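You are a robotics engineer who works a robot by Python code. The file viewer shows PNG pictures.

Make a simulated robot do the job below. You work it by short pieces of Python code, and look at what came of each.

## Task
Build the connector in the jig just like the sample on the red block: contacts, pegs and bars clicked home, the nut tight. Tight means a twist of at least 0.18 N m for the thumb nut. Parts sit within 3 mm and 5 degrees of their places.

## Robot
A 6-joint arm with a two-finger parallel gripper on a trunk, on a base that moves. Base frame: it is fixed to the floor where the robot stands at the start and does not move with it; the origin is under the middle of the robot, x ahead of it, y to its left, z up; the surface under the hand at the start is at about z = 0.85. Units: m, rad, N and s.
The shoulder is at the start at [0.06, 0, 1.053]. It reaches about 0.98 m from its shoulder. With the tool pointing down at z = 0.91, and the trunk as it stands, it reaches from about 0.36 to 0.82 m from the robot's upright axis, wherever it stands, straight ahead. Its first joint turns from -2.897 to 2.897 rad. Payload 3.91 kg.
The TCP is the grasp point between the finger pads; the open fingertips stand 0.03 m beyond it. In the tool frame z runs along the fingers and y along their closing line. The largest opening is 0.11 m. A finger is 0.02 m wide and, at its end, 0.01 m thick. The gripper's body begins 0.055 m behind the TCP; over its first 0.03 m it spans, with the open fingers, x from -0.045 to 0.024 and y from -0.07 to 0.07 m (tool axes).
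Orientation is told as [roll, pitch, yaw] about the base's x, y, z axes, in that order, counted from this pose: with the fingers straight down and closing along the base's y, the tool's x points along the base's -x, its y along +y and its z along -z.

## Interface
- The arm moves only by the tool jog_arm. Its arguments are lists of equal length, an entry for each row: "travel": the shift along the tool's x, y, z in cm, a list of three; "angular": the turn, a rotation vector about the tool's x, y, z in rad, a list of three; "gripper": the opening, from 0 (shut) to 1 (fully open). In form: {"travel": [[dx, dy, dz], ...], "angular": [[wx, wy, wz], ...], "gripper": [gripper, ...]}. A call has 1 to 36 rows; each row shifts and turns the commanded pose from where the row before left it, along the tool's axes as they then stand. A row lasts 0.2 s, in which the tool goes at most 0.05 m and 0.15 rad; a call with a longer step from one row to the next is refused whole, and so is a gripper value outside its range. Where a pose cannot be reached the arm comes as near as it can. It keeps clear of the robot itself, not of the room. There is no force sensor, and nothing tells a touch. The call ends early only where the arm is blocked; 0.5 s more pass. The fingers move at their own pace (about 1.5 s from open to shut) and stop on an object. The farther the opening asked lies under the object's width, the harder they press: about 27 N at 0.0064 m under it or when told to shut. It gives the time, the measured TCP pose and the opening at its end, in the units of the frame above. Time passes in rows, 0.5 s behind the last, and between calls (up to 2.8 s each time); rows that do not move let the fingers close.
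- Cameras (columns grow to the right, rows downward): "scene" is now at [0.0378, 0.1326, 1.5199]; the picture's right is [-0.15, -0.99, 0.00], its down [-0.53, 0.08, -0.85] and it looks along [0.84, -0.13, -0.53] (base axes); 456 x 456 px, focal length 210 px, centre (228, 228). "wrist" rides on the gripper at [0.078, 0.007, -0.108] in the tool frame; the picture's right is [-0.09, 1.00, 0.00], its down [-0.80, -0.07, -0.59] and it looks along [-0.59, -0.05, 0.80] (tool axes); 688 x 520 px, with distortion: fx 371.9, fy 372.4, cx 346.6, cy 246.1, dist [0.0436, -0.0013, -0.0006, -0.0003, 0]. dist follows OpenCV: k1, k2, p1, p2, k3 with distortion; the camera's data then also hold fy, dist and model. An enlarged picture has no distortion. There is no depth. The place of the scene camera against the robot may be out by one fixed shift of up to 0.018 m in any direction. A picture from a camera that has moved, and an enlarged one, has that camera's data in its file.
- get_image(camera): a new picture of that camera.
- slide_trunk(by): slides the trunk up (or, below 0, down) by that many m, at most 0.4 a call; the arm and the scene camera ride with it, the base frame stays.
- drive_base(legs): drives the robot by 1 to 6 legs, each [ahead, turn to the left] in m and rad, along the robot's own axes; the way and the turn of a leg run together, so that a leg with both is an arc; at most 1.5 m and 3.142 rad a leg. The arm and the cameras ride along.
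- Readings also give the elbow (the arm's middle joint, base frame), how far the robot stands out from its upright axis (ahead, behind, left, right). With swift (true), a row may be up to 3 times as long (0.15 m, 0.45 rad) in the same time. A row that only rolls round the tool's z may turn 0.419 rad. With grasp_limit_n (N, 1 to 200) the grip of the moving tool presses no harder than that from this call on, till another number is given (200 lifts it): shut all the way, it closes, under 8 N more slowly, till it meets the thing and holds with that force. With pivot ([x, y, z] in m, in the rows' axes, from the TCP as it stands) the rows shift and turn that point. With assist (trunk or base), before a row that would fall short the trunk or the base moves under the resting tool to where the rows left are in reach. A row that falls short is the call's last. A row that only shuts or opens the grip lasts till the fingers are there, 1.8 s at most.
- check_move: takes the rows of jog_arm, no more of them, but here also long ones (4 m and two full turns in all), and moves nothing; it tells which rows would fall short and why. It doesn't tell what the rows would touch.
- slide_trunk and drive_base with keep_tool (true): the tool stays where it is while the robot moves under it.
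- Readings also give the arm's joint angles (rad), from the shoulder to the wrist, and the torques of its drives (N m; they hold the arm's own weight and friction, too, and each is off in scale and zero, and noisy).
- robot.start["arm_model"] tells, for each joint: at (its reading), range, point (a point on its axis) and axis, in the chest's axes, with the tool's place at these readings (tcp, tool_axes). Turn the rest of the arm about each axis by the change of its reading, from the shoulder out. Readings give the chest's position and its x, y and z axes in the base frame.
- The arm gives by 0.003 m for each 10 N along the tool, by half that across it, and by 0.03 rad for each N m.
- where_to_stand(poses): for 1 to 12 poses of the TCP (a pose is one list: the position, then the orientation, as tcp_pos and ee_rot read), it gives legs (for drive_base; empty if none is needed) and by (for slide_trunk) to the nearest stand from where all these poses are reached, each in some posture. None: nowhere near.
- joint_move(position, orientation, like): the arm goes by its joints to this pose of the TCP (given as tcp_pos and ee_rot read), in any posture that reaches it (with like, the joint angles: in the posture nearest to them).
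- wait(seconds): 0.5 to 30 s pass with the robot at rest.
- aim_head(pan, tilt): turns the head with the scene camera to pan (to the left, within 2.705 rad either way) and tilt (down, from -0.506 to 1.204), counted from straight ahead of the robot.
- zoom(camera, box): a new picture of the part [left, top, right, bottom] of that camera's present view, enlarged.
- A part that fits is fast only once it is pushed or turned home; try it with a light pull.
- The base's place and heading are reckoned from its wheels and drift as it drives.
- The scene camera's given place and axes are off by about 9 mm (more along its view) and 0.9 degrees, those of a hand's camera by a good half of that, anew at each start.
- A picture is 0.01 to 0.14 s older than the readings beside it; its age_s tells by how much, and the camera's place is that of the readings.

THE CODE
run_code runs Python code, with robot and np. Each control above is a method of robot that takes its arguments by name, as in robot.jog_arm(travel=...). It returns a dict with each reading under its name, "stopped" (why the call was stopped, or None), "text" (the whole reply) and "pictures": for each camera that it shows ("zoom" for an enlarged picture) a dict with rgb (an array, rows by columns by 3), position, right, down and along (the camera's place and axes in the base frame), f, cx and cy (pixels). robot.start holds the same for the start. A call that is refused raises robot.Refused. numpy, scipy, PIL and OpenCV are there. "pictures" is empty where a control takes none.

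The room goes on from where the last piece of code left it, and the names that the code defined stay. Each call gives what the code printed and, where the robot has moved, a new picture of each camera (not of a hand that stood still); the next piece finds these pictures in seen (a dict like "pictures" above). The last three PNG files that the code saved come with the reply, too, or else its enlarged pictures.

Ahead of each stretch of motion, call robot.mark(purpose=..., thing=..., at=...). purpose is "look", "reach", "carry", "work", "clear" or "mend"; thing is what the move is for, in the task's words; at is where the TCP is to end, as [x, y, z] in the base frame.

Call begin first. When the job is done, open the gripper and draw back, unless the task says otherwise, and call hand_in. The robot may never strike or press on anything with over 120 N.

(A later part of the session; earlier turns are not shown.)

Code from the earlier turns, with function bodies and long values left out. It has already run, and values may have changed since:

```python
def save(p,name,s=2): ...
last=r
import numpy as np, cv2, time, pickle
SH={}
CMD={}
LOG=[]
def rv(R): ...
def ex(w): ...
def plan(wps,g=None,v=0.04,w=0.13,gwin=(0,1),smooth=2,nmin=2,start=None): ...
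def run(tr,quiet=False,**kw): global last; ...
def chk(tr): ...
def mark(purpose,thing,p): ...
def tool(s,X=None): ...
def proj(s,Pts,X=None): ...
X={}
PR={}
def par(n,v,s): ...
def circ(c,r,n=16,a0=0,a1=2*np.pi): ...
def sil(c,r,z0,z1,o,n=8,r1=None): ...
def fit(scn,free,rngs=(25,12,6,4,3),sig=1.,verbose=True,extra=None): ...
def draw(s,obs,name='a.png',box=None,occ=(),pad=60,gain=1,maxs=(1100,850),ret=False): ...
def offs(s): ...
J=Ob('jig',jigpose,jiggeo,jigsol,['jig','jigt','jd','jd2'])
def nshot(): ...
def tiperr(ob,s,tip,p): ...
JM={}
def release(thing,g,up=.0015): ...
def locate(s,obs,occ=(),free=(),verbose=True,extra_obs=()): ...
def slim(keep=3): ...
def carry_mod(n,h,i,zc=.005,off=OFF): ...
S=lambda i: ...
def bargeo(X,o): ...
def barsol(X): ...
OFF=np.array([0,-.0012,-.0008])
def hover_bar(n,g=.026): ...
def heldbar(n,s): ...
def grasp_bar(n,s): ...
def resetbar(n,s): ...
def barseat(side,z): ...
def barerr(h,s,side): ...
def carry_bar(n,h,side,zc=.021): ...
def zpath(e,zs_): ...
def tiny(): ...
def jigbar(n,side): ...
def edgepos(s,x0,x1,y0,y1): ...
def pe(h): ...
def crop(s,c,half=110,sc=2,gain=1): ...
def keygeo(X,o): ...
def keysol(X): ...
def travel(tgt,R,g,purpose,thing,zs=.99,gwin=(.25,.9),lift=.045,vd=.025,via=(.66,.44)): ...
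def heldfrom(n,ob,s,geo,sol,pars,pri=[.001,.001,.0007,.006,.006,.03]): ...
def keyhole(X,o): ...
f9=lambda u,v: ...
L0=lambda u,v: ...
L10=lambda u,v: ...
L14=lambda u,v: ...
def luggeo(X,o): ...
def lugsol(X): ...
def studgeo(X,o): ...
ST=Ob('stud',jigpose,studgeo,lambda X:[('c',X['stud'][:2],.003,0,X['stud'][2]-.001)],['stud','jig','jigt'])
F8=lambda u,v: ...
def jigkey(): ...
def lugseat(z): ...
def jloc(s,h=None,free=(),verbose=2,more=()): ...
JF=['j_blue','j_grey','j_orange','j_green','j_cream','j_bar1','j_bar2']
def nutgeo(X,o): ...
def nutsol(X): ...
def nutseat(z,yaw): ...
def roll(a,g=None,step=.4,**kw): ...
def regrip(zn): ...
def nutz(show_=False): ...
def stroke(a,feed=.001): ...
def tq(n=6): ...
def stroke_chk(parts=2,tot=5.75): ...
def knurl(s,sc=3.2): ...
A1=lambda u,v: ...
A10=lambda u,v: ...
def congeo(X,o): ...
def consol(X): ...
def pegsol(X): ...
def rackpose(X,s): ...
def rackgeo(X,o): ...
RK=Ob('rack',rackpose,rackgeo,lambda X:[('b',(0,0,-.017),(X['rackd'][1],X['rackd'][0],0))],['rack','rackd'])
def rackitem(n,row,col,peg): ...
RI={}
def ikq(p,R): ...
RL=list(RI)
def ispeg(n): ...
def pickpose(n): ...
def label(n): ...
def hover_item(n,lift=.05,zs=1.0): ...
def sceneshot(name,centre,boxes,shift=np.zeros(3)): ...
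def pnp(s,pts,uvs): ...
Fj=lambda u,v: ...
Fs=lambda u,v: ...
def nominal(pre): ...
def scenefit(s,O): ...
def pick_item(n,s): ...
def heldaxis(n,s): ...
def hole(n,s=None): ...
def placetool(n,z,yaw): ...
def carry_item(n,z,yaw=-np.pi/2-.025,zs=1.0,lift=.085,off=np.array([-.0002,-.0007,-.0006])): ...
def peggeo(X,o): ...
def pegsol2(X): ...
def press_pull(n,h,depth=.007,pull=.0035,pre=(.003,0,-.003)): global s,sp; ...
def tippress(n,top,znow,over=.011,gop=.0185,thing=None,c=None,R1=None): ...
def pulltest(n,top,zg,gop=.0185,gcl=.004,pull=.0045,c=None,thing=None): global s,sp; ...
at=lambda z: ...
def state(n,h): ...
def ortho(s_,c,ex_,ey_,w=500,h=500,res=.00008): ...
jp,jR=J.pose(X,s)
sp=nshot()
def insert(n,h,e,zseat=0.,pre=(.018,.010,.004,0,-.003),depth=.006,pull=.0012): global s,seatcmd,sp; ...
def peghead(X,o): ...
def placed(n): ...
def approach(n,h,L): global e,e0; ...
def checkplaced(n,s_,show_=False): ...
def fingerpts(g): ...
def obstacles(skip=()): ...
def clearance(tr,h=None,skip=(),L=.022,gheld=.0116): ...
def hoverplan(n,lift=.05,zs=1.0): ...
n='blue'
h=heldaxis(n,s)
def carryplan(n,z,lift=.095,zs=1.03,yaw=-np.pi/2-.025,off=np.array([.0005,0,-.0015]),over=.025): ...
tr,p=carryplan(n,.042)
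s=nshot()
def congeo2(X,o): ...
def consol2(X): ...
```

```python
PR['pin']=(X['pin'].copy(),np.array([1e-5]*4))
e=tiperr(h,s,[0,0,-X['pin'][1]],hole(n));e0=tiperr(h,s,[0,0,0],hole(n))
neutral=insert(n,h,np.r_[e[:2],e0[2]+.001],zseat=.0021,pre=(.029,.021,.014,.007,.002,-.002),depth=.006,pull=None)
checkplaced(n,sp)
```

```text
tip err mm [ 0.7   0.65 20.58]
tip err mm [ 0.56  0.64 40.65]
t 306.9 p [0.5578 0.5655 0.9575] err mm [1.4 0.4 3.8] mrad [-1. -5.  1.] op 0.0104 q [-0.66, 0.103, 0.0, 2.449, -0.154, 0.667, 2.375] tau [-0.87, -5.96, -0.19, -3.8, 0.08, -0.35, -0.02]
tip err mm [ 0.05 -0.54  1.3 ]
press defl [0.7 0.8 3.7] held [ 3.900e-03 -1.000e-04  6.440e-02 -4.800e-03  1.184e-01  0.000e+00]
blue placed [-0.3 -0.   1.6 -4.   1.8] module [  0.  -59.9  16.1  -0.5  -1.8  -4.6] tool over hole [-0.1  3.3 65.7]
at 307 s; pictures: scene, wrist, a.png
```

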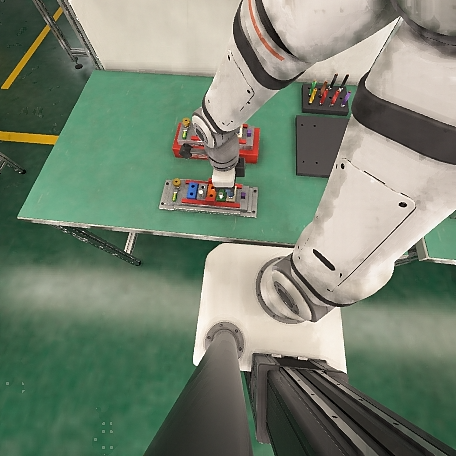

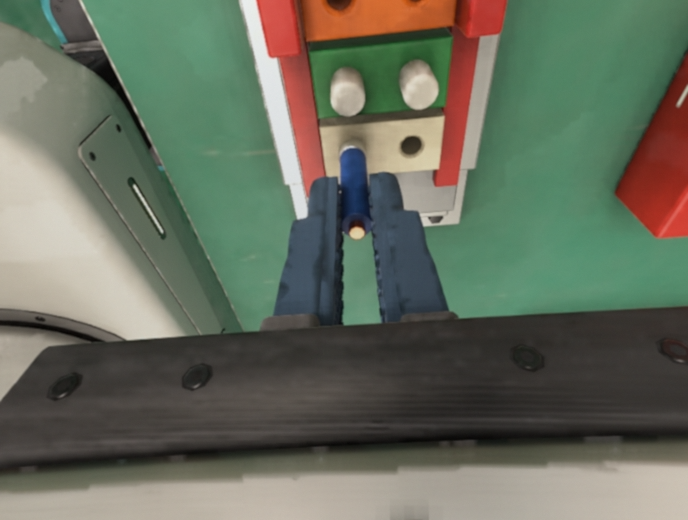

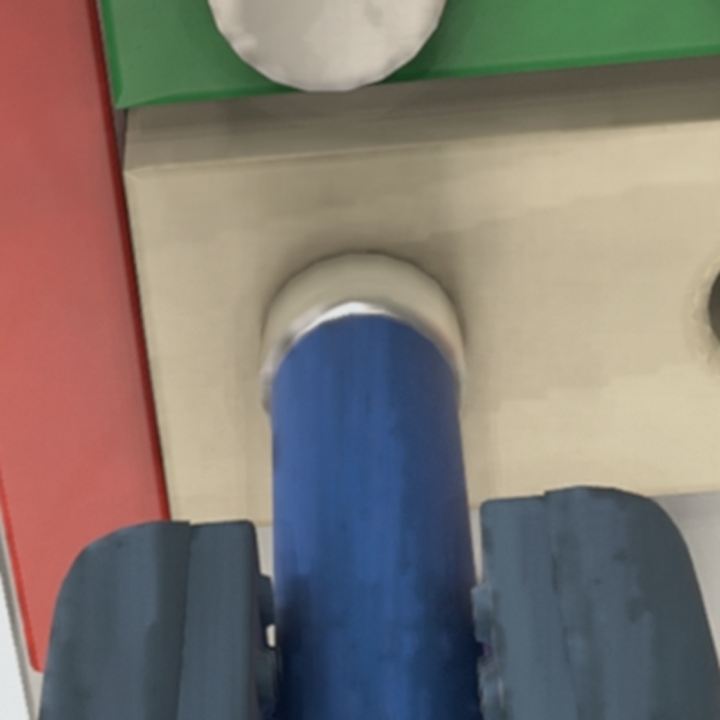

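```python
z0=tool(sp)[0][2]-X['jig'][2]
base=CMD['p']+[0,0,offs(sp)[0][2]]   # command equal to the true height
R_=CMD['R'];g=CMD['g'];mark('work',label(n),base+[0,0,.0055])
run([(base+[0,0,z],R_,g) for z in(0,.0035,.0055,.0055)])
s=nshot();jloc(s,h,free=JF,verbose=False);b=tiperr(h,s,[0,0,0],hole(n))
print('held',X['h_'+n].round(4));print('tool rise',round((tool(s)[0][2]-X['jig'][2]-z0)*1e3,2),'pull defl',(offs(s)[0]*1e3).round(1))
checkplaced(n,s)
c=hole(n);save(np.hstack([crop(sp,c,160,1.6,1.2)[0],crop(s,c,160,1.6,1.2)[0]]),'a.png',1);slim()
```

```text
t 308.0 p [0.5571 0.5644 0.959 ] err mm [ 0.7 -0.7 -4. ] mrad [ 1. -2. -2.] op 0.0104 q [-0.656, 0.094, 0.0, 2.452, -0.147, 0.67, 2.363] tau [-0.48, -11.12, -0.19, -8.23, -0.28, 0.33, 0.1]
tip err mm [-0.07 -0.24  2.1 ]
held [ 3.900e-03 -1.000e-04  6.440e-02 -5.200e-03  1.181e-01  0.000e+00]
tool rise 0.87 pull defl [ 0.6  0.6 -4.6]
blue placed [-0.2  0.1  2.1 -2.5 -1. ] module [ -0.2 -60.3  16.1  -0.4  -2.   -5.8] tool over hole [-0.   3.3 66.5]
at 308 s; pictures: scene, wrist, a.png
```

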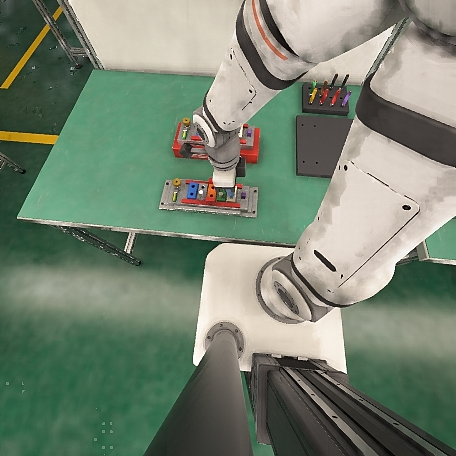

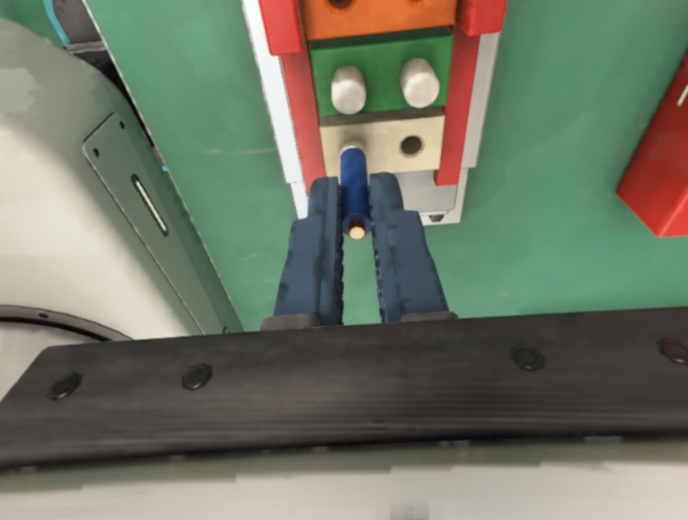

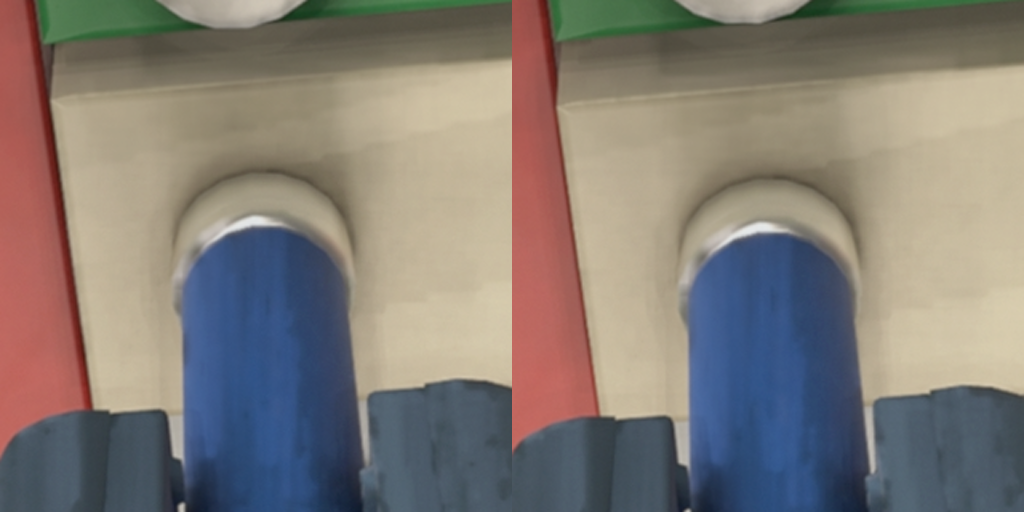

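```python
s1=s
mark('work',label(n),base+[0,0,.0075])
run([(base+[0,0,z],R_,g) for z in(.0075,.0075)])
s=nshot();jloc(s,h,free=JF,verbose=False);b=tiperr(h,s,[0,0,0],hole(n))
print('held',X['h_'+n].round(4));print('tool rise',round((tool(s)[0][2]-X['jig'][2]-z0)*1e3,2),'pull defl',(offs(s)[0]*1e3).round(1))
checkplaced(n,s)
c=hole(n);save(np.hstack([crop(s1,c,160,1.6,1.2)[0],crop(s,c,160,1.6,1.2)[0]]),'a.png',1);slim()
```

```text
t 308.6 p [0.5554 0.5654 0.9613] err mm [-0.9  0.2 -3.7] mrad [ 1. -3. -1.] op 0.0104 q [-0.658, 0.089, 0.0, 2.447, -0.147, 0.681, 2.365] tau [-0.08, -11.13, 0.11, -8.1, -0.38, 0.3, 0.09]
tip err mm [-0.7   0.91  4.48]
held [ 4.000e-03 -1.000e-04  6.430e-02 -5.400e-03  1.182e-01  0.000e+00]
tool rise 3.13 pull defl [-0.1  1.5 -4.4]
blue placed [-0.3  0.2  2.1  8.3 17.8] module [ -0.2 -60.5  16.2  -2.   -1.6  -7.2] tool over hole [-0.2  3.3 66.7]
at 309 s; pictures: scene, wrist, a.png
```

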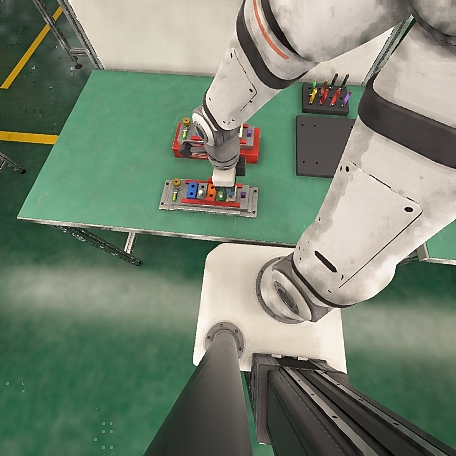

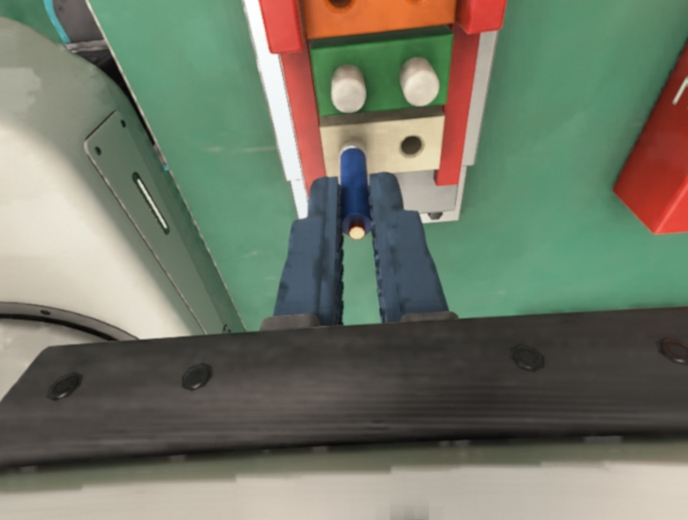

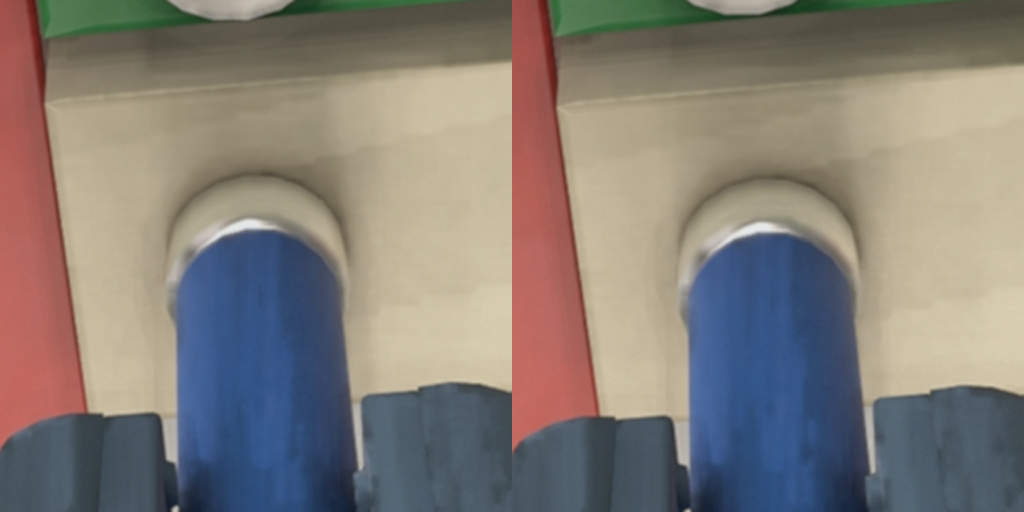

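```python
z=robot.zoom(camera='scene',box=[200,160,276,236]);save(z['pictures']['zoom'],'b.png',2)
A=[x['im'][200:1000,1000:1950] for x in (sp,s1,s)]
save(np.hstack([A[0],A[2]]),'a.png',.85)
for L in LOG:
    q=jR.T@(L['cp']-jp)
    if (abs(abs(q[0])-.034)<.004 and abs(q[1])<.006 and q[2]<.06) or (abs(q[1]+.095)<.005 and abs(q[0])<.004 and q[2]<.05):
        print(round(L['t'],1),(q*1e3).round(1),'meas z',round((L['p'][2]-jp[2])*1e3,1),'op',round(L['op']*1e3,1),'tau',np.round(L['tau'],1))
```

```text
97.7 [33.5  3.1 53.6] meas z 52.3 op 11.3 tau [ -0.4 -12.2   0.3  -6.4  -0.   -0.    0. ]
98.8 [33.6  3.3 42. ] meas z 48.6 op 11.5 tau [-0.9 -6.7  0.1 -2.8  0.4 -0.5 -0. ]
99.7 [33.6  3.3 53. ] meas z 49.0 op 11.2 tau [ -0.4 -15.9   0.2  -7.8  -0.2  -0.    0.1]
100.4 [33.6  3.3 50. ] meas z 49.3 op 21.0 tau [ -0.6 -12.7   0.4  -5.7   0.    0.1  -0. ]
113.1 [-34.6   4.7  52.8] meas z 52.6 op 11.1 tau [-1.7 -8.9  0.2 -5.8  0.6 -0.2 -0. ]
114.3 [-34.6   4.7  41.3] meas z 48.6 op 11.4 tau [-1.6 -4.2  0.2 -0.8  0.3 -0.3  0. ]
115.1 [-34.6   4.7  52.8] meas z 52.7 op 11.3 tau [ -1.1 -10.4   0.2  -5.9   0.1   0.4   0.1]
117.7 [-34.2   4.1  41. ] meas z 47.8 op 11.3 tau [-0.4 -4.8  0.1 -2.6 -0.  -0.4  0.1]
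118.8 [-34.2   4.1  52. ] meas z 50.7 op 11.3 tau [ -1.  -11.    0.6  -6.6   0.2  -0.2  -0. ]
120.5 [-34.2   3.7  53.3] meas z 52.4 op 11.2 tau [  0.4 -10.7   0.3  -5.5   0.    0.2  -0. ]
122.8 [-34.2   3.2  44. ] meas z 51.0 op 11.2 tau [ 0.9 -4.6  0.3 -1.5 -0.2 -0.2  0. ]
123.7 [-34.2   3.2  56. ] meas z 52.4 op 11.2 tau [ -0.1 -13.    0.4  -7.1  -0.    0.2  -0. ]
124.8 [-34.2   3.2  53. ] meas z 52.2 op 21.0 tau [ -0.2 -10.6  -0.   -5.5  -0.   -0.1   0.1]
137.5 [ -0.9 -93.7  38.6] meas z 40.7 op 12.4 tau [-0.1 -7.   0.2 -3.5 -0.  -0.2  0. ]
138.3 [ -0.7 -94.2  36.6] meas z 37.8 op 12.4 tau [ 0.2 -7.5  0.1 -4.  -0.3 -0.2  0. ]
139.3 [ -0.7 -93.9  28.6] meas z 35.2 op 12.5 tau [-1.1 -3.5  0.3 -0.8  0.  -0.   0. ]
140.2 [ -0.7 -93.9  40.1] meas z 36.7 op 12.0 tau [  0.4 -10.6  -0.1  -5.7  -0.2   0.1   0.1]
140.9 [ -0.7 -93.9  36.6] meas z 35.5 op 22.8 tau [-0.9 -9.6  0.2 -5.4 -0.2  0.   0.1]
at 309 s; pictures: b.png, a.png
```

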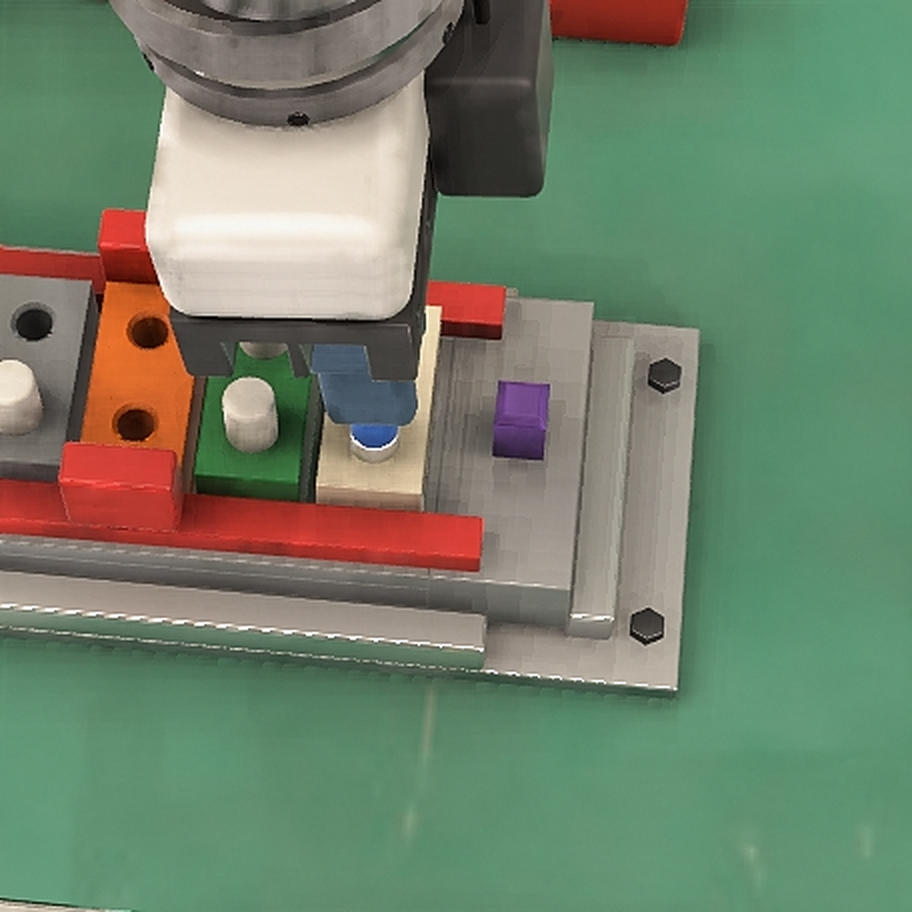

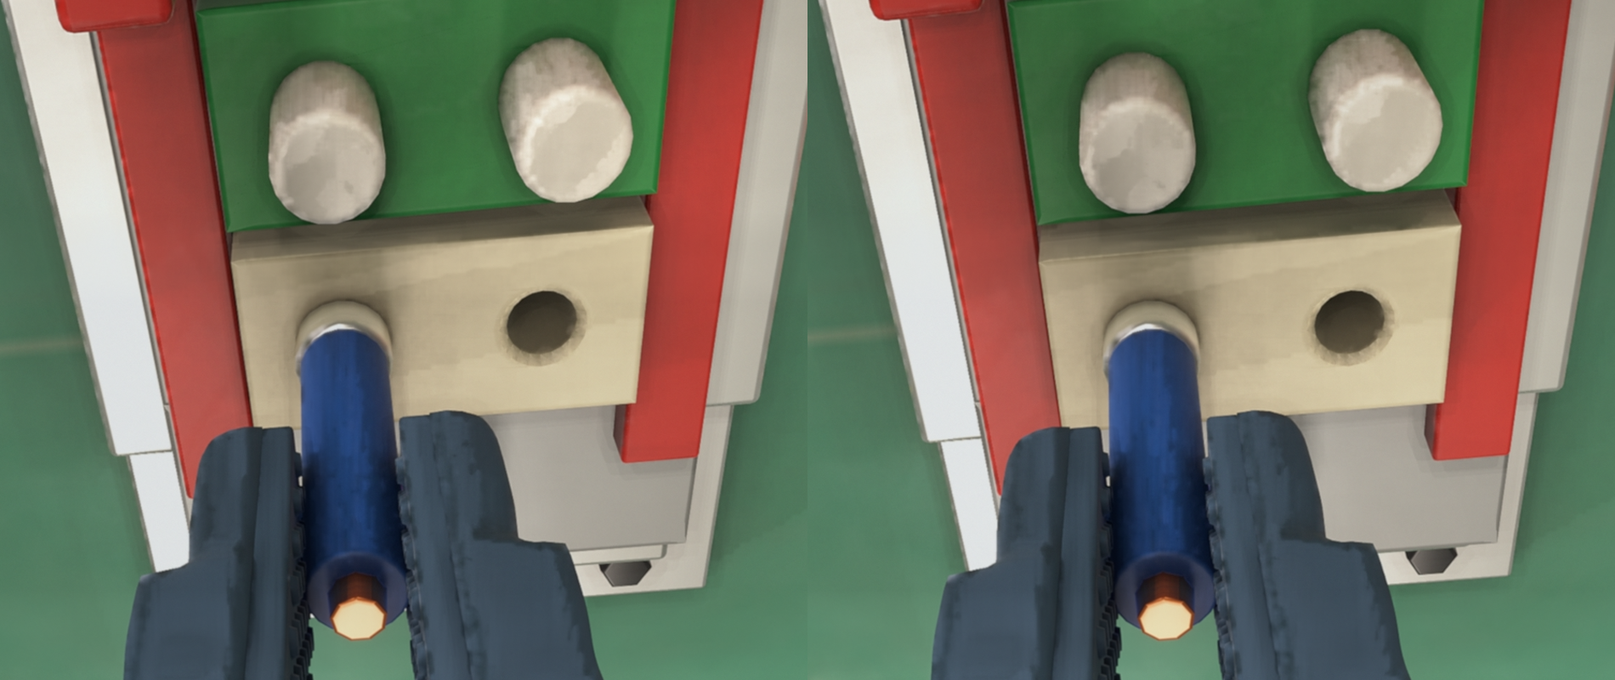

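```python
print([k for k,v in SH.items() if v.get('im') is not None])
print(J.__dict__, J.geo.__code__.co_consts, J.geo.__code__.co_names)
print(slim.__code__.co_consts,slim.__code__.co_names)
import os;print(os.listdir('.'))
tiny()
```

```text
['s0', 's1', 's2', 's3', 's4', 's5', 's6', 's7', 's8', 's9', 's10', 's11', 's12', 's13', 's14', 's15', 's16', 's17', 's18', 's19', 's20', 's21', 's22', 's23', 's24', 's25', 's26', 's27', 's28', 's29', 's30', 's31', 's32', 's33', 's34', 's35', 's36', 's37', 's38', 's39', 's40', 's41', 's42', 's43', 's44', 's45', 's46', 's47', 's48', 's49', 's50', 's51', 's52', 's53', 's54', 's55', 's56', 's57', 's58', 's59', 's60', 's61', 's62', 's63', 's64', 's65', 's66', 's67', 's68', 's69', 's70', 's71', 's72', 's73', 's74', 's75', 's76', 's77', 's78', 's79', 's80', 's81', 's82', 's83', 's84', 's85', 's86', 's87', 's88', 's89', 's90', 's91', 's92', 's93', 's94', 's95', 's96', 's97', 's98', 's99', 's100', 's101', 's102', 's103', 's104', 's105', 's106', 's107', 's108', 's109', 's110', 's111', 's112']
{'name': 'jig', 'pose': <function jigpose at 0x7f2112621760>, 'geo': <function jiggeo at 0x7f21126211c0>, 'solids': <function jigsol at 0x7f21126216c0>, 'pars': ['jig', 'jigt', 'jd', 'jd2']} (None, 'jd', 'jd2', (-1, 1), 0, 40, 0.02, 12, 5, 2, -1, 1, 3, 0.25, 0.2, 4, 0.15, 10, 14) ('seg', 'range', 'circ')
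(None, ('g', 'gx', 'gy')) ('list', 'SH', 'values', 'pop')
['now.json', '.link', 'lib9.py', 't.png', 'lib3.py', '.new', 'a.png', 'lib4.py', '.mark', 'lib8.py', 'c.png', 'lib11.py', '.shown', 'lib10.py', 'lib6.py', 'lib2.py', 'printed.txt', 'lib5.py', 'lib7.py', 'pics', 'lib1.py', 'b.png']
at 309 s; pictures: t.png
```

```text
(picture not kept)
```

```python
import re
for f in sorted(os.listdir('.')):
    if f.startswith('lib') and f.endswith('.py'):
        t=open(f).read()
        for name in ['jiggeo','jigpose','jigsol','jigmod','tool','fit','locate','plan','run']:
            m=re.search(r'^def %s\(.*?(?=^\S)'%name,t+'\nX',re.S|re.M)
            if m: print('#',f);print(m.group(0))
print(X['jd'],X['jd2'],X['jig'],X['jigt'])
tiny()
```

```text
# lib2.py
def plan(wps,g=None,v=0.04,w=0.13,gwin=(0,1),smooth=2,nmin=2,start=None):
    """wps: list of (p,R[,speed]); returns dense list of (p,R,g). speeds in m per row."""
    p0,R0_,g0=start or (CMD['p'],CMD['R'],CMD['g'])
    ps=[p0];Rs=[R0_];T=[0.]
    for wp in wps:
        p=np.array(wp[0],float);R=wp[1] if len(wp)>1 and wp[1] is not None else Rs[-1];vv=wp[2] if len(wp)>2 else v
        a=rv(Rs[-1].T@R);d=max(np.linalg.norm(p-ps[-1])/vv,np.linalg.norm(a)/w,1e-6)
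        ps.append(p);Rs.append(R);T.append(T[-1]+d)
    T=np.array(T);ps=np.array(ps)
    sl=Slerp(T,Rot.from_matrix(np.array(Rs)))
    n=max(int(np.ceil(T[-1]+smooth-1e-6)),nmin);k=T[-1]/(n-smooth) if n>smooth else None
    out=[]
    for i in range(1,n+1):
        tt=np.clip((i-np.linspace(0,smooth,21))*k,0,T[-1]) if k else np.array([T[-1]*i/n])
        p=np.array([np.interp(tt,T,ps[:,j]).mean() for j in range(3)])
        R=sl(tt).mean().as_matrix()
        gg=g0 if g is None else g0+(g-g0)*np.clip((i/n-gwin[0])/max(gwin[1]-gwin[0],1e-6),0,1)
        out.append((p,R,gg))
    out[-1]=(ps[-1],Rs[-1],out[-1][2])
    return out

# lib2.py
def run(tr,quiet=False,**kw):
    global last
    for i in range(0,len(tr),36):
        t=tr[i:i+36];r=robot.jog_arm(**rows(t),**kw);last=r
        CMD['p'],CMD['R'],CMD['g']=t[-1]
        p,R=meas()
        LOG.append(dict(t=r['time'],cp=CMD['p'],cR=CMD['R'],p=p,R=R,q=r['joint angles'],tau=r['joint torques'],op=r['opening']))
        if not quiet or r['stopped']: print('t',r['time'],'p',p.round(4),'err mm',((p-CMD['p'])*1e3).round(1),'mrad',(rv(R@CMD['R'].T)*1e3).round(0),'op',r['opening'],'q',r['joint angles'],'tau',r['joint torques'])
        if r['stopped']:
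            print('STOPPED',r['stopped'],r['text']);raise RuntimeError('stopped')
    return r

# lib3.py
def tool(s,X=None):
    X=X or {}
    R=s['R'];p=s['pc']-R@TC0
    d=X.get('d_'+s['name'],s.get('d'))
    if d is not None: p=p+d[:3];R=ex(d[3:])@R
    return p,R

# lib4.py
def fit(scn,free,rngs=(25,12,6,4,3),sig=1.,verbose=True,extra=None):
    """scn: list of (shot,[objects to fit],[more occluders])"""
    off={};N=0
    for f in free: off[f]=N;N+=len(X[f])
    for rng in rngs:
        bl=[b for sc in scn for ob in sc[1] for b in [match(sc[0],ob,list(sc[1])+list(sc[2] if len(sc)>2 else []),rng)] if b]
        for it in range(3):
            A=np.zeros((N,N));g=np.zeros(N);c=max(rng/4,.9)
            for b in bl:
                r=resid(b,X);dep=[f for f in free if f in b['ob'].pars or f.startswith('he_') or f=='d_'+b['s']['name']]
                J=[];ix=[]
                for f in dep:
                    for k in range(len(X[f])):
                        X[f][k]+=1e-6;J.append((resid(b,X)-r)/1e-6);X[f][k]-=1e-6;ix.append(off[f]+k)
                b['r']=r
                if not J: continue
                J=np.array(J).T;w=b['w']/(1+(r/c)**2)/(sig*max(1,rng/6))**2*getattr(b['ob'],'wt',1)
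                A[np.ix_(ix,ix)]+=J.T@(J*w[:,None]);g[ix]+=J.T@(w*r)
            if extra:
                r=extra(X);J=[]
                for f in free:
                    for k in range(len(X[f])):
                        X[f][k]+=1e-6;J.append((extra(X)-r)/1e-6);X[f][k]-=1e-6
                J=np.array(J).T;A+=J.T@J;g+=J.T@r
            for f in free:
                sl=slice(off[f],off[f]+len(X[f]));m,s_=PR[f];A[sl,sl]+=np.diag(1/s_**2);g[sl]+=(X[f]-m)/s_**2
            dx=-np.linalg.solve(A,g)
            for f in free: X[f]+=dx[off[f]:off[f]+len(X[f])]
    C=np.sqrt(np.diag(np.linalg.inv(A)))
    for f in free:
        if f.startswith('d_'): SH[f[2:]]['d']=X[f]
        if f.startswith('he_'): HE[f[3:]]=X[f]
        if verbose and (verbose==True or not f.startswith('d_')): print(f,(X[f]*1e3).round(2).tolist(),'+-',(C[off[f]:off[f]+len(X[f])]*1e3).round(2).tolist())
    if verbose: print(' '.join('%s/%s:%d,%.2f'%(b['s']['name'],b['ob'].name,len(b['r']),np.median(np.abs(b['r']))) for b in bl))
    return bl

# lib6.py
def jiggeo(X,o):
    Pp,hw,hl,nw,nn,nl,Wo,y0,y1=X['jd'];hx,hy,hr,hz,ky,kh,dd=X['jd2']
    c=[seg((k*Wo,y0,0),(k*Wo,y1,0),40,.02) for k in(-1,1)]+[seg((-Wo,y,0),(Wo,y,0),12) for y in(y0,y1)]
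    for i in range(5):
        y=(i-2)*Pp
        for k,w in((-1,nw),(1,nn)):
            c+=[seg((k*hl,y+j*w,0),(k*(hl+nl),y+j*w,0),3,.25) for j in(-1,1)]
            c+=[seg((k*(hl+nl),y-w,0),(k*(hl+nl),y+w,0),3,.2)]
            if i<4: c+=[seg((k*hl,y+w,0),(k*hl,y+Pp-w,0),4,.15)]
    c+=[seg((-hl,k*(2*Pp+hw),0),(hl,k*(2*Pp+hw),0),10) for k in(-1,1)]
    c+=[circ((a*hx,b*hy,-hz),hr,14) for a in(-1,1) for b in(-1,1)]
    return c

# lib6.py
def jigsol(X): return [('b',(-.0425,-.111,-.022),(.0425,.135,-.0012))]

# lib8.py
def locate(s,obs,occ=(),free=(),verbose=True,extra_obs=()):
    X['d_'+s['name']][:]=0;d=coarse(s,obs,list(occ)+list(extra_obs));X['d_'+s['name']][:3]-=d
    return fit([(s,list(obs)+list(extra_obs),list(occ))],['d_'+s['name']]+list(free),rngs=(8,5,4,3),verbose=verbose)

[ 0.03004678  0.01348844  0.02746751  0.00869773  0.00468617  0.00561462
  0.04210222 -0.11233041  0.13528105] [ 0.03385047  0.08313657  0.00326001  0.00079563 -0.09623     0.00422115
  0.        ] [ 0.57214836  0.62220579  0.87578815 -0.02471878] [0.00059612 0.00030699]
at 309 s; pictures: t.png
```

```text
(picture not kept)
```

```python
def rect(s_,c,hw=.012,res=.0001):
    n_=int(2*hw/res);gx,gy=np.meshgrid((np.arange(n_)-n_/2)*res,(np.arange(n_)-n_/2)*res)
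    P=np.c_[c[0]+gx.ravel(),c[1]-gy.ravel(),np.full(gx.size,c[2])]
    W=jp+P@jR.T;uv=proj(s_,W)[0] if isinstance(proj(s_,W[:2]),tuple) else proj(s_,W)
    uv=np.asarray(uv,np.float32)[:,:2].reshape(n_,n_,2)
    return cv2.remap(s_['im'],uv[...,0],uv[...,1],cv2.INTER_LINEAR)
ks=['s76','s77','s78','s79','s80','s81','s82','s86','s87','s88','s89','s90','s91','s92','s93','s95','s96']
ims=[]
for k in ks:
    s_=SH[k];locate(s_,[J,ST]+list(JM.values()),free=['j_green'],verbose=False)
    im=rect(s_,(-.049,-.080,-.009)).copy();im=im.astype(np.uint8)
    cv2.line(im,(0,120),(20,120),(255,0,255));cv2.line(im,(120,0),(120,20),(255,0,255));cv2.putText(im,k,(5,20),0,.7,(0,0,0),2);ims.append(im)
ims.append(np.zeros_like(ims[0]))
save(np.vstack([np.hstack(ims[i:i+6]) for i in(0,6,12)]),'a.png',1);slim()
```

```text
Traceback (most recent call last):
  File "code138", line 10, in <module>
    s_=SH[k];locate(s_,[J,ST]+list(JM.values()),free=['j_green'],verbose=False)
             ~~~~~~^^^^^^^^^^^^^^^^^^^^^^^^^^^^^^^^^^^^^^^^^^^^^^^^^^^^^^^^^^^^
TypeError: rect() takes from 2 to 4 positional arguments but 7 were given
at 309 s; pictures: none, as the robot has not moved
```

```python
orthocrop=rect
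for f in sorted(os.listdir('.')):
    if f.startswith('lib') and f.endswith('.py'):
        t=open(f).read();m=re.search(r'^def rect\(.*?(?=^\S)',t+'\nX',re.S|re.M)
        if m: print('#',f);print(m.group(0));exec(m.group(0),globals())
ims=[]
for k in ks:
    s_=SH[k];locate(s_,[J,ST]+list(JM.values()),free=['j_green'],verbose=False)
    im=orthocrop(s_,(-.049,-.080,-.009)).copy();im=im.astype(np.uint8)
    cv2.line(im,(0,120),(20,120),(255,0,255));cv2.line(im,(120,0),(120,20),(255,0,255));cv2.putText(im,k,(5,20),0,.7,(0,0,0),2);ims.append(im)
ims.append(np.zeros_like(ims[0]))
save(np.vstack([np.hstack(ims[i:i+6]) for i in(0,6,12)]),'a.png',1);slim()
```

```text
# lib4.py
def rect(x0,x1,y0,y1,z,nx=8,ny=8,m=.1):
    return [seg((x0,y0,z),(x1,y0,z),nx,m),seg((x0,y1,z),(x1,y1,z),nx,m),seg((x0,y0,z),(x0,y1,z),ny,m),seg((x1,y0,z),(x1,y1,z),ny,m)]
at 309 s; pictures: a.png
```

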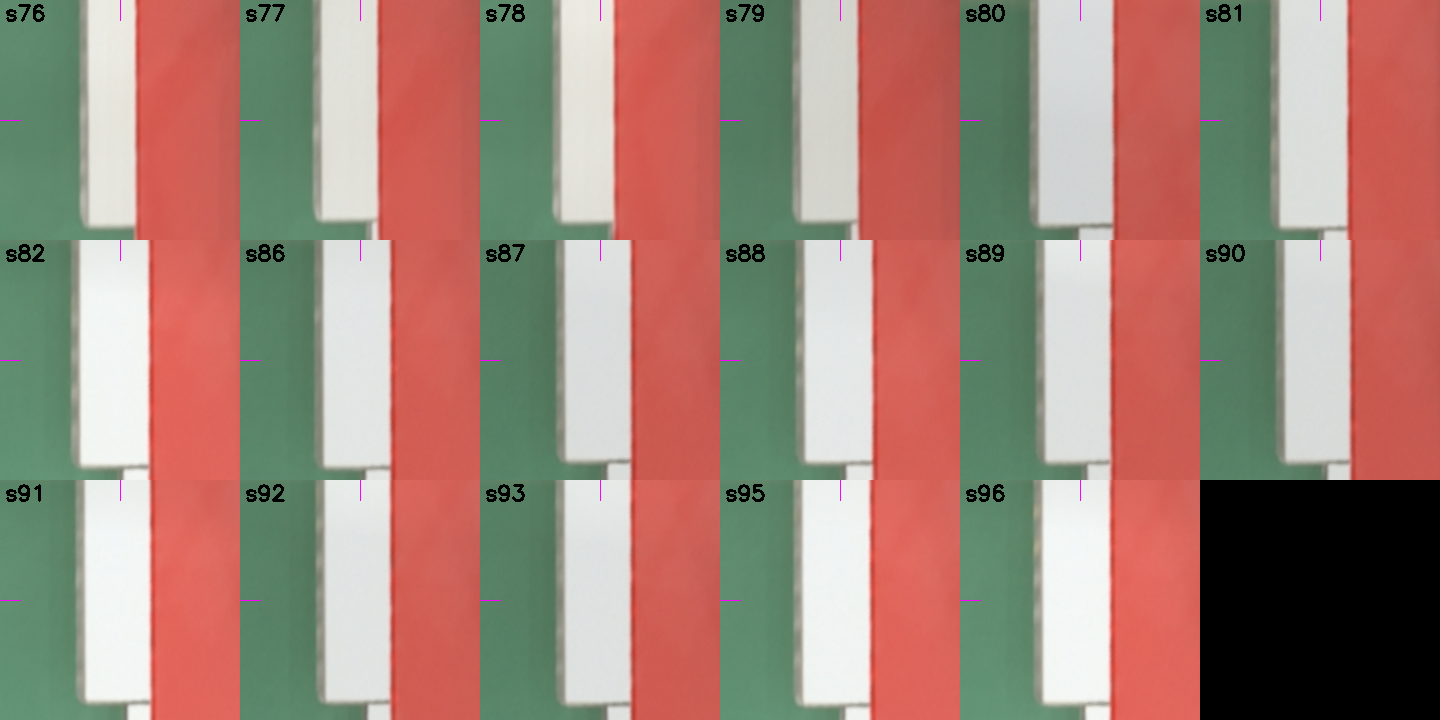

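```python
mark('work',label(n),base)
run([(base+[0,0,z],R_,g) for z in(.0035,0,-.003,-.003)])
s=nshot();checkplaced(n,s);print((offs(s)[0]*1e3).round(1),(tool(s)[0][2]-X['jig'][2]-z0)*1e3)
A=[orthocrop(x,(-.049,-.080,-.009),.02).astype(np.uint8) for x in(sp,s)]
save(np.hstack(A),'a.png',1)
keep=dict(CMD);CMD['p']=base+[0,0,.0015];CMD['g']=.019
clearance(hoverplan('black2',lift=.045,zs=1.0),skip=[n]);CMD.update(keep)
```

```text
t 309.5 p [0.5579 0.5654 0.9575] err mm [1.5 0.3 3. ] mrad [-2. -6.  1.] op 0.0104 q [-0.66, 0.103, 0.0, 2.449, -0.154, 0.667, 2.374] tau [-0.69, -6.37, 0.07, -4.39, -0.04, -0.44, 0.1]
blue placed [-0.3 -0.   1.6 -2.3  2. ] module [  0.1 -60.   16.    0.1  -1.3  -3.7] tool over hole [-0.   3.1 65.7]
[0.9 0.6 2.9] -0.08595505089870059
clearance [(np.float64(18.4), 'black2', 21), (np.float64(24.8), 'Jpeg1', 0), (np.float64(24.8), 'black1', 21), (np.float64(24.9), 'Jpeg2', 0)] rows 22
at 310 s; pictures: scene, wrist, a.png
```

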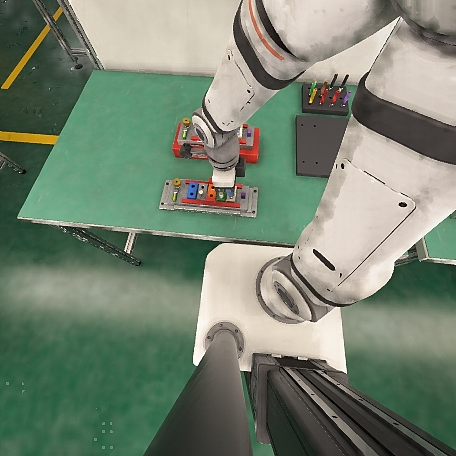

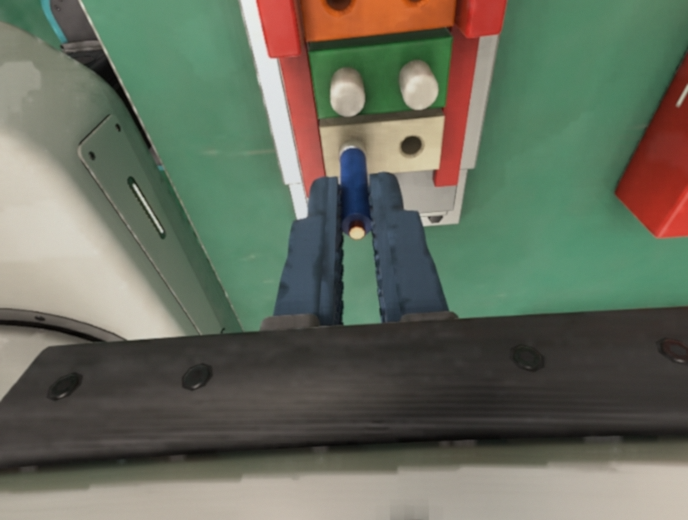

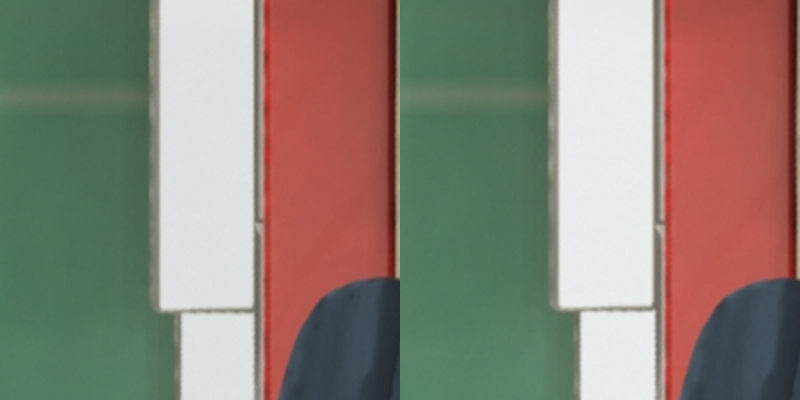

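```python
def hoverplan(n,lift=.05,zs=1.02):
    p,R=pickpose(n);tgt=np.r_[p[:2],.977];p0=CMD['p'].copy();Rm=CMD['R']@ex(rv(CMD['R'].T@R)*.6)
    return plan([(p0+[0,0,lift],None,.022),([.68,.43,zs],Rm),(tgt+[-.04,.01,.015],R),(tgt-OFF,None,.025)],g=.024,gwin=(.25,.9),smooth=1),tgt
def next_item(prev,n,up,gop=.0175,minc=1.5):
    global s
    keep=dict(CMD);CMD['p']=CMD['p']+[0,0,up];CMD['g']=gop
    tr,tgt=hoverplan(n);c=clearance(tr);CMD.update(keep)
    assert c>minc
    release(label(prev),gop,up=up)
    mark('reach',label(n),tgt);run(tr);s=nshot();obs=[RI[k] for k in RL]+[RK]
    locate(s,obs,verbose=False);fit([(s,obs)],['d_'+s['name'],'r_'+n],rngs=(8,5,3),verbose=False);print('r',(X['r_'+n]*1e3).round(1),'d',(s['d']*1e3).round(1))
    draw(s,obs,'a.png',box=(700,100,2100,1300),maxs=(800,700));slim()
next_item('blue','black2',.0042,gop=.019);n='black2'
```

```text
clearance [(np.float64(2.5), 'Jblue', 0), (np.float64(18.4), 'black2', 20), (np.float64(24.5), 'Jpeg1', 0), (np.float64(24.6), 'Jpeg2', 0)] rows 21
t 315.3 p [1.0785 0.2161 0.9768] err mm [ 2.8 -0.4 -1. ] mrad [3. 3. 2.] op 0.0244 q [0.209, 1.016, 0.0, 0.82, -0.07, 0.986, 0.213] tau [-0.39, -27.02, 0.28, -9.69, -0.06, -0.44, 0.03]
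r [115.2  64.9   0.5  -4.9] d [-0.6  0.6  0.2 -0.5 -1.   1.6]
a.png origin 700 100 scale 0.571
at 315 s; pictures: scene, wrist, a.png
```

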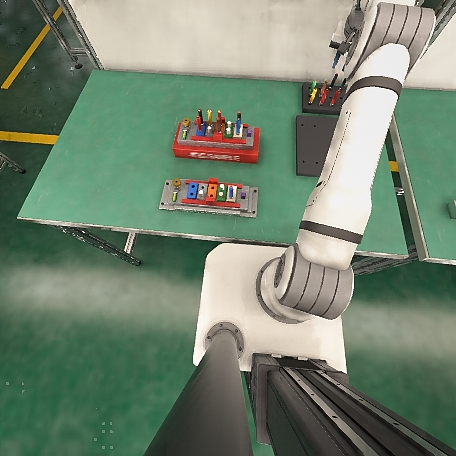

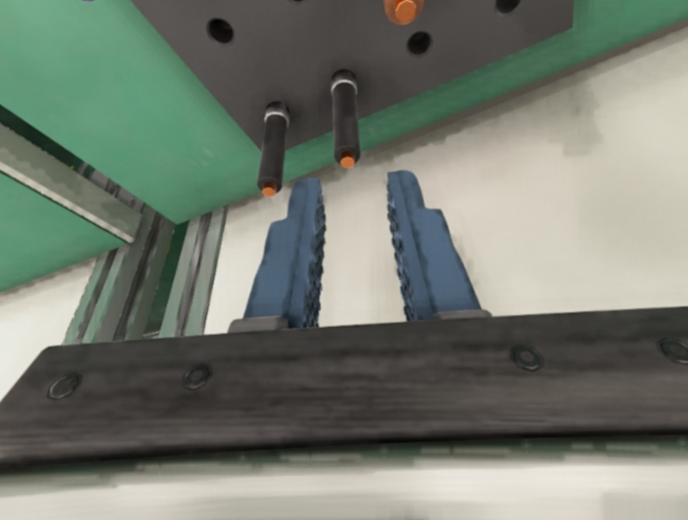

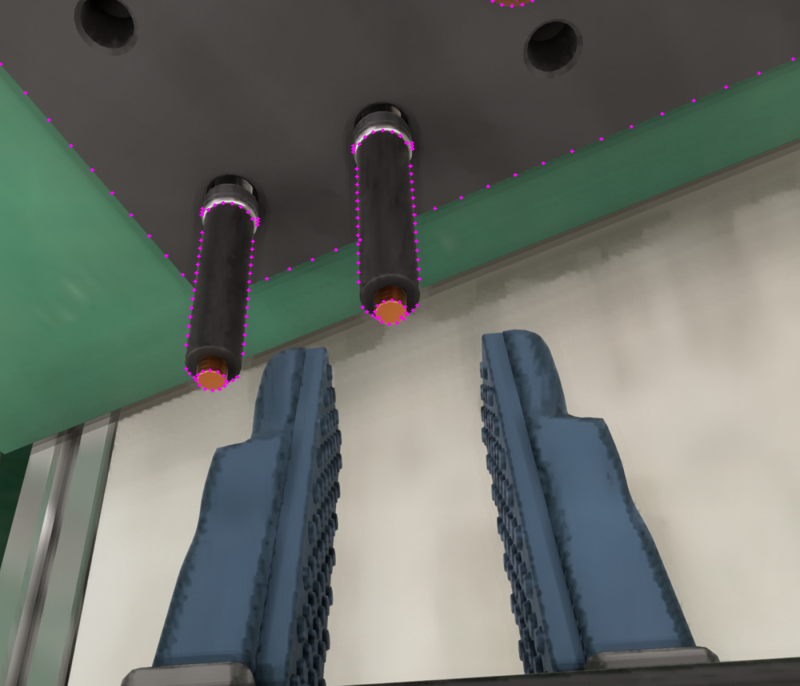

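```python
def grab(n):
    global s,h
    s,_=pick_item(n,s)
    h=heldaxis(n,s);h.geo=congeo2;h.solids=consol2;h.pars=h.pars+['pin']
    print(X['h_'+n].round(4),last['opening'])
grab(n)
tr,p=carryplan(n,.032,zs=1.04,over=.03)
clearance(tr,h,skip=[n],L=.021);chk(tr);print(p)
```

```text
t 316.6 p [1.0747 0.2137 0.9348] err mm [-0.1 -0.8 -1.5] mrad [-1. -5. -0.] op 0.0225 q [0.211, 1.04, 0.0, 0.888, -0.082, 0.881, 0.223] tau [-0.29, -26.83, 0.29, -9.88, -0.1, -0.29, 0.06]
t 318.0 p [1.0744 0.2136 0.9345] err mm [-0.4 -0.8 -1.8] mrad [-2. -2. -1.] op 0.0103 q [0.211, 1.04, 0.0, 0.89, -0.082, 0.881, 0.223] tau [-0.43, -26.61, -0.01, -9.85, -0.15, -0.42, 0.01]
held [ 0.0101  0.0005  0.0624 -0.0638  0.3302 -0.3584] off [ 0.3  0.9 -1.1]
a.png origin 1000 450 scale 0.875
[ 1.010e-02 -1.000e-04  6.240e-02  0.000e+00  3.345e-01  0.000e+00] 0.0103
clearance [(np.float64(9.6), 'Jblue', 22), (np.float64(14.5), 'black1', 1), (np.float64(18.9), 'Jpeg1', 22), (np.float64(26.1), 'red2', 6)] rows 23
every row is in reach
[0.58418574 0.57279338 0.98753471]
at 318 s; pictures: scene, wrist, a.png
```

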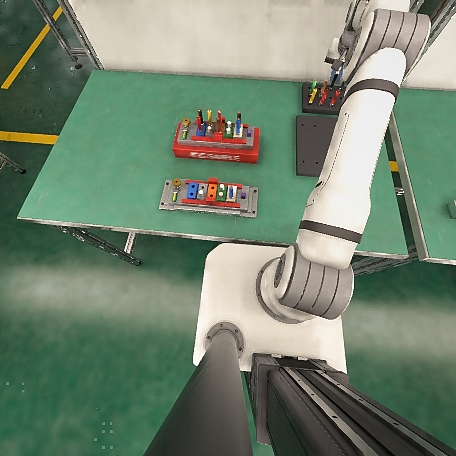

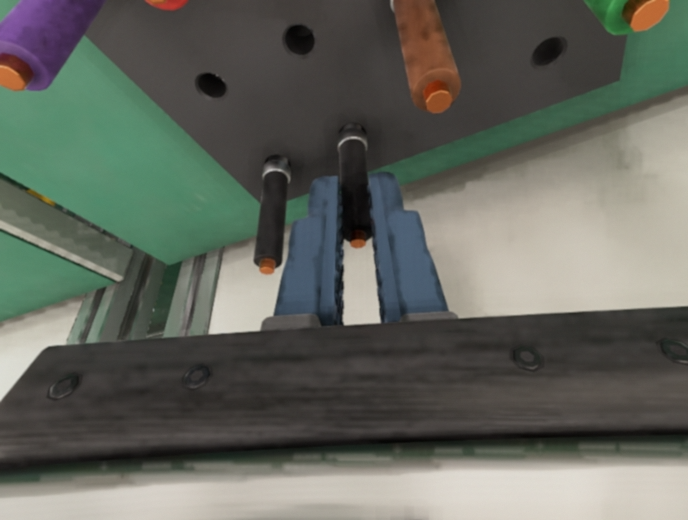

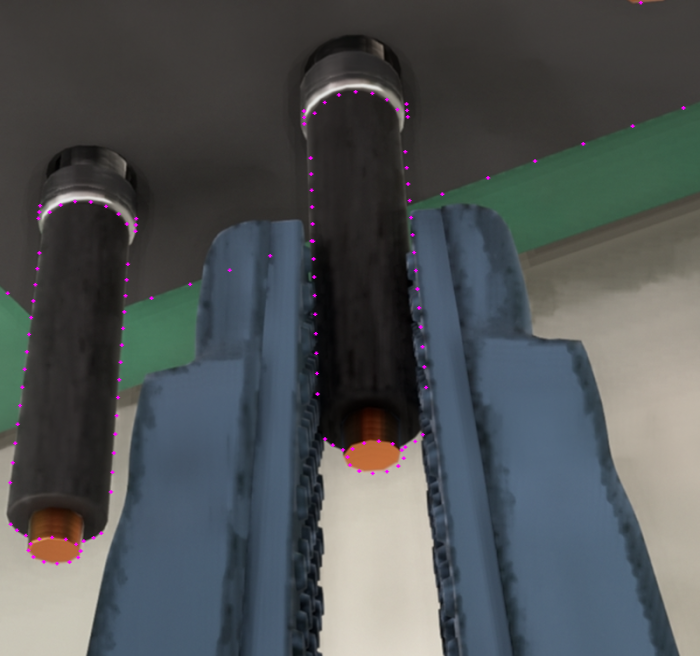

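```python
mark('carry',label(n),p);run(tr);RL.remove(n);s=nshot()
approach(n,h,X['pin'][1])
def seatclear(g=.0175):
    sc=CMD['p']-np.r_[e[:2],e0[2]]+offs(s)[0]*0+[0,0,.0021]
    keep=dict(CMD);CMD['p']=CMD['p']-np.r_[e[:2],0]+offs(s)[0]
    t=sc+offs(s)[0]
    clearance([(t,CMD['R'],.0116),(t-[0,0,.002],CMD['R'],.0116)],skip=[n]);CMD['p']=t;CMD['g']=g
    clearance([(t+[0,0,.03],CMD['R'],g)],skip=[n]);CMD.update(keep)
seatclear()
```

```text
t 323.0 p [0.584  0.5715 0.9863] err mm [-0.2 -1.3 -1.2] mrad [-2.  0.  0.] op 0.0103 q [-0.721, 0.171, 0.0, 2.285, -0.307, 0.941, 2.524] tau [-0.84, -11.56, 0.21, -7.12, -0.12, 0.44, 0.01]
held [ 0.0103 -0.      0.0625  0.0015  0.3323 -0.    ] off [-0.7  0.4 -2.5]
tip err mm [-1.17  0.19 10.77]
tip err mm [-1.17  0.25 30.84]
axis [0.    0.003 1.   ] module [  0.2 -59.7  16.    0.6  -2.1  -2.9]
a.png origin 1000 350 scale 1.0
clearance [(np.float64(4.6), 'Jblue', 1), (np.float64(19.8), 'Jpeg1', 1), (np.float64(21.4), 'Jpeg2', 1), (np.float64(72.8), 'Jpeg3', 1)] rows 2
clearance [(np.float64(2.2), 'Jblue', 0), (np.float64(21.8), 'Jpeg2', 0), (np.float64(21.9), 'Jpeg1', 0), (np.float64(73.7), 'Jpeg3', 0)] rows 1
at 323 s; pictures: scene, wrist, a.png
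```

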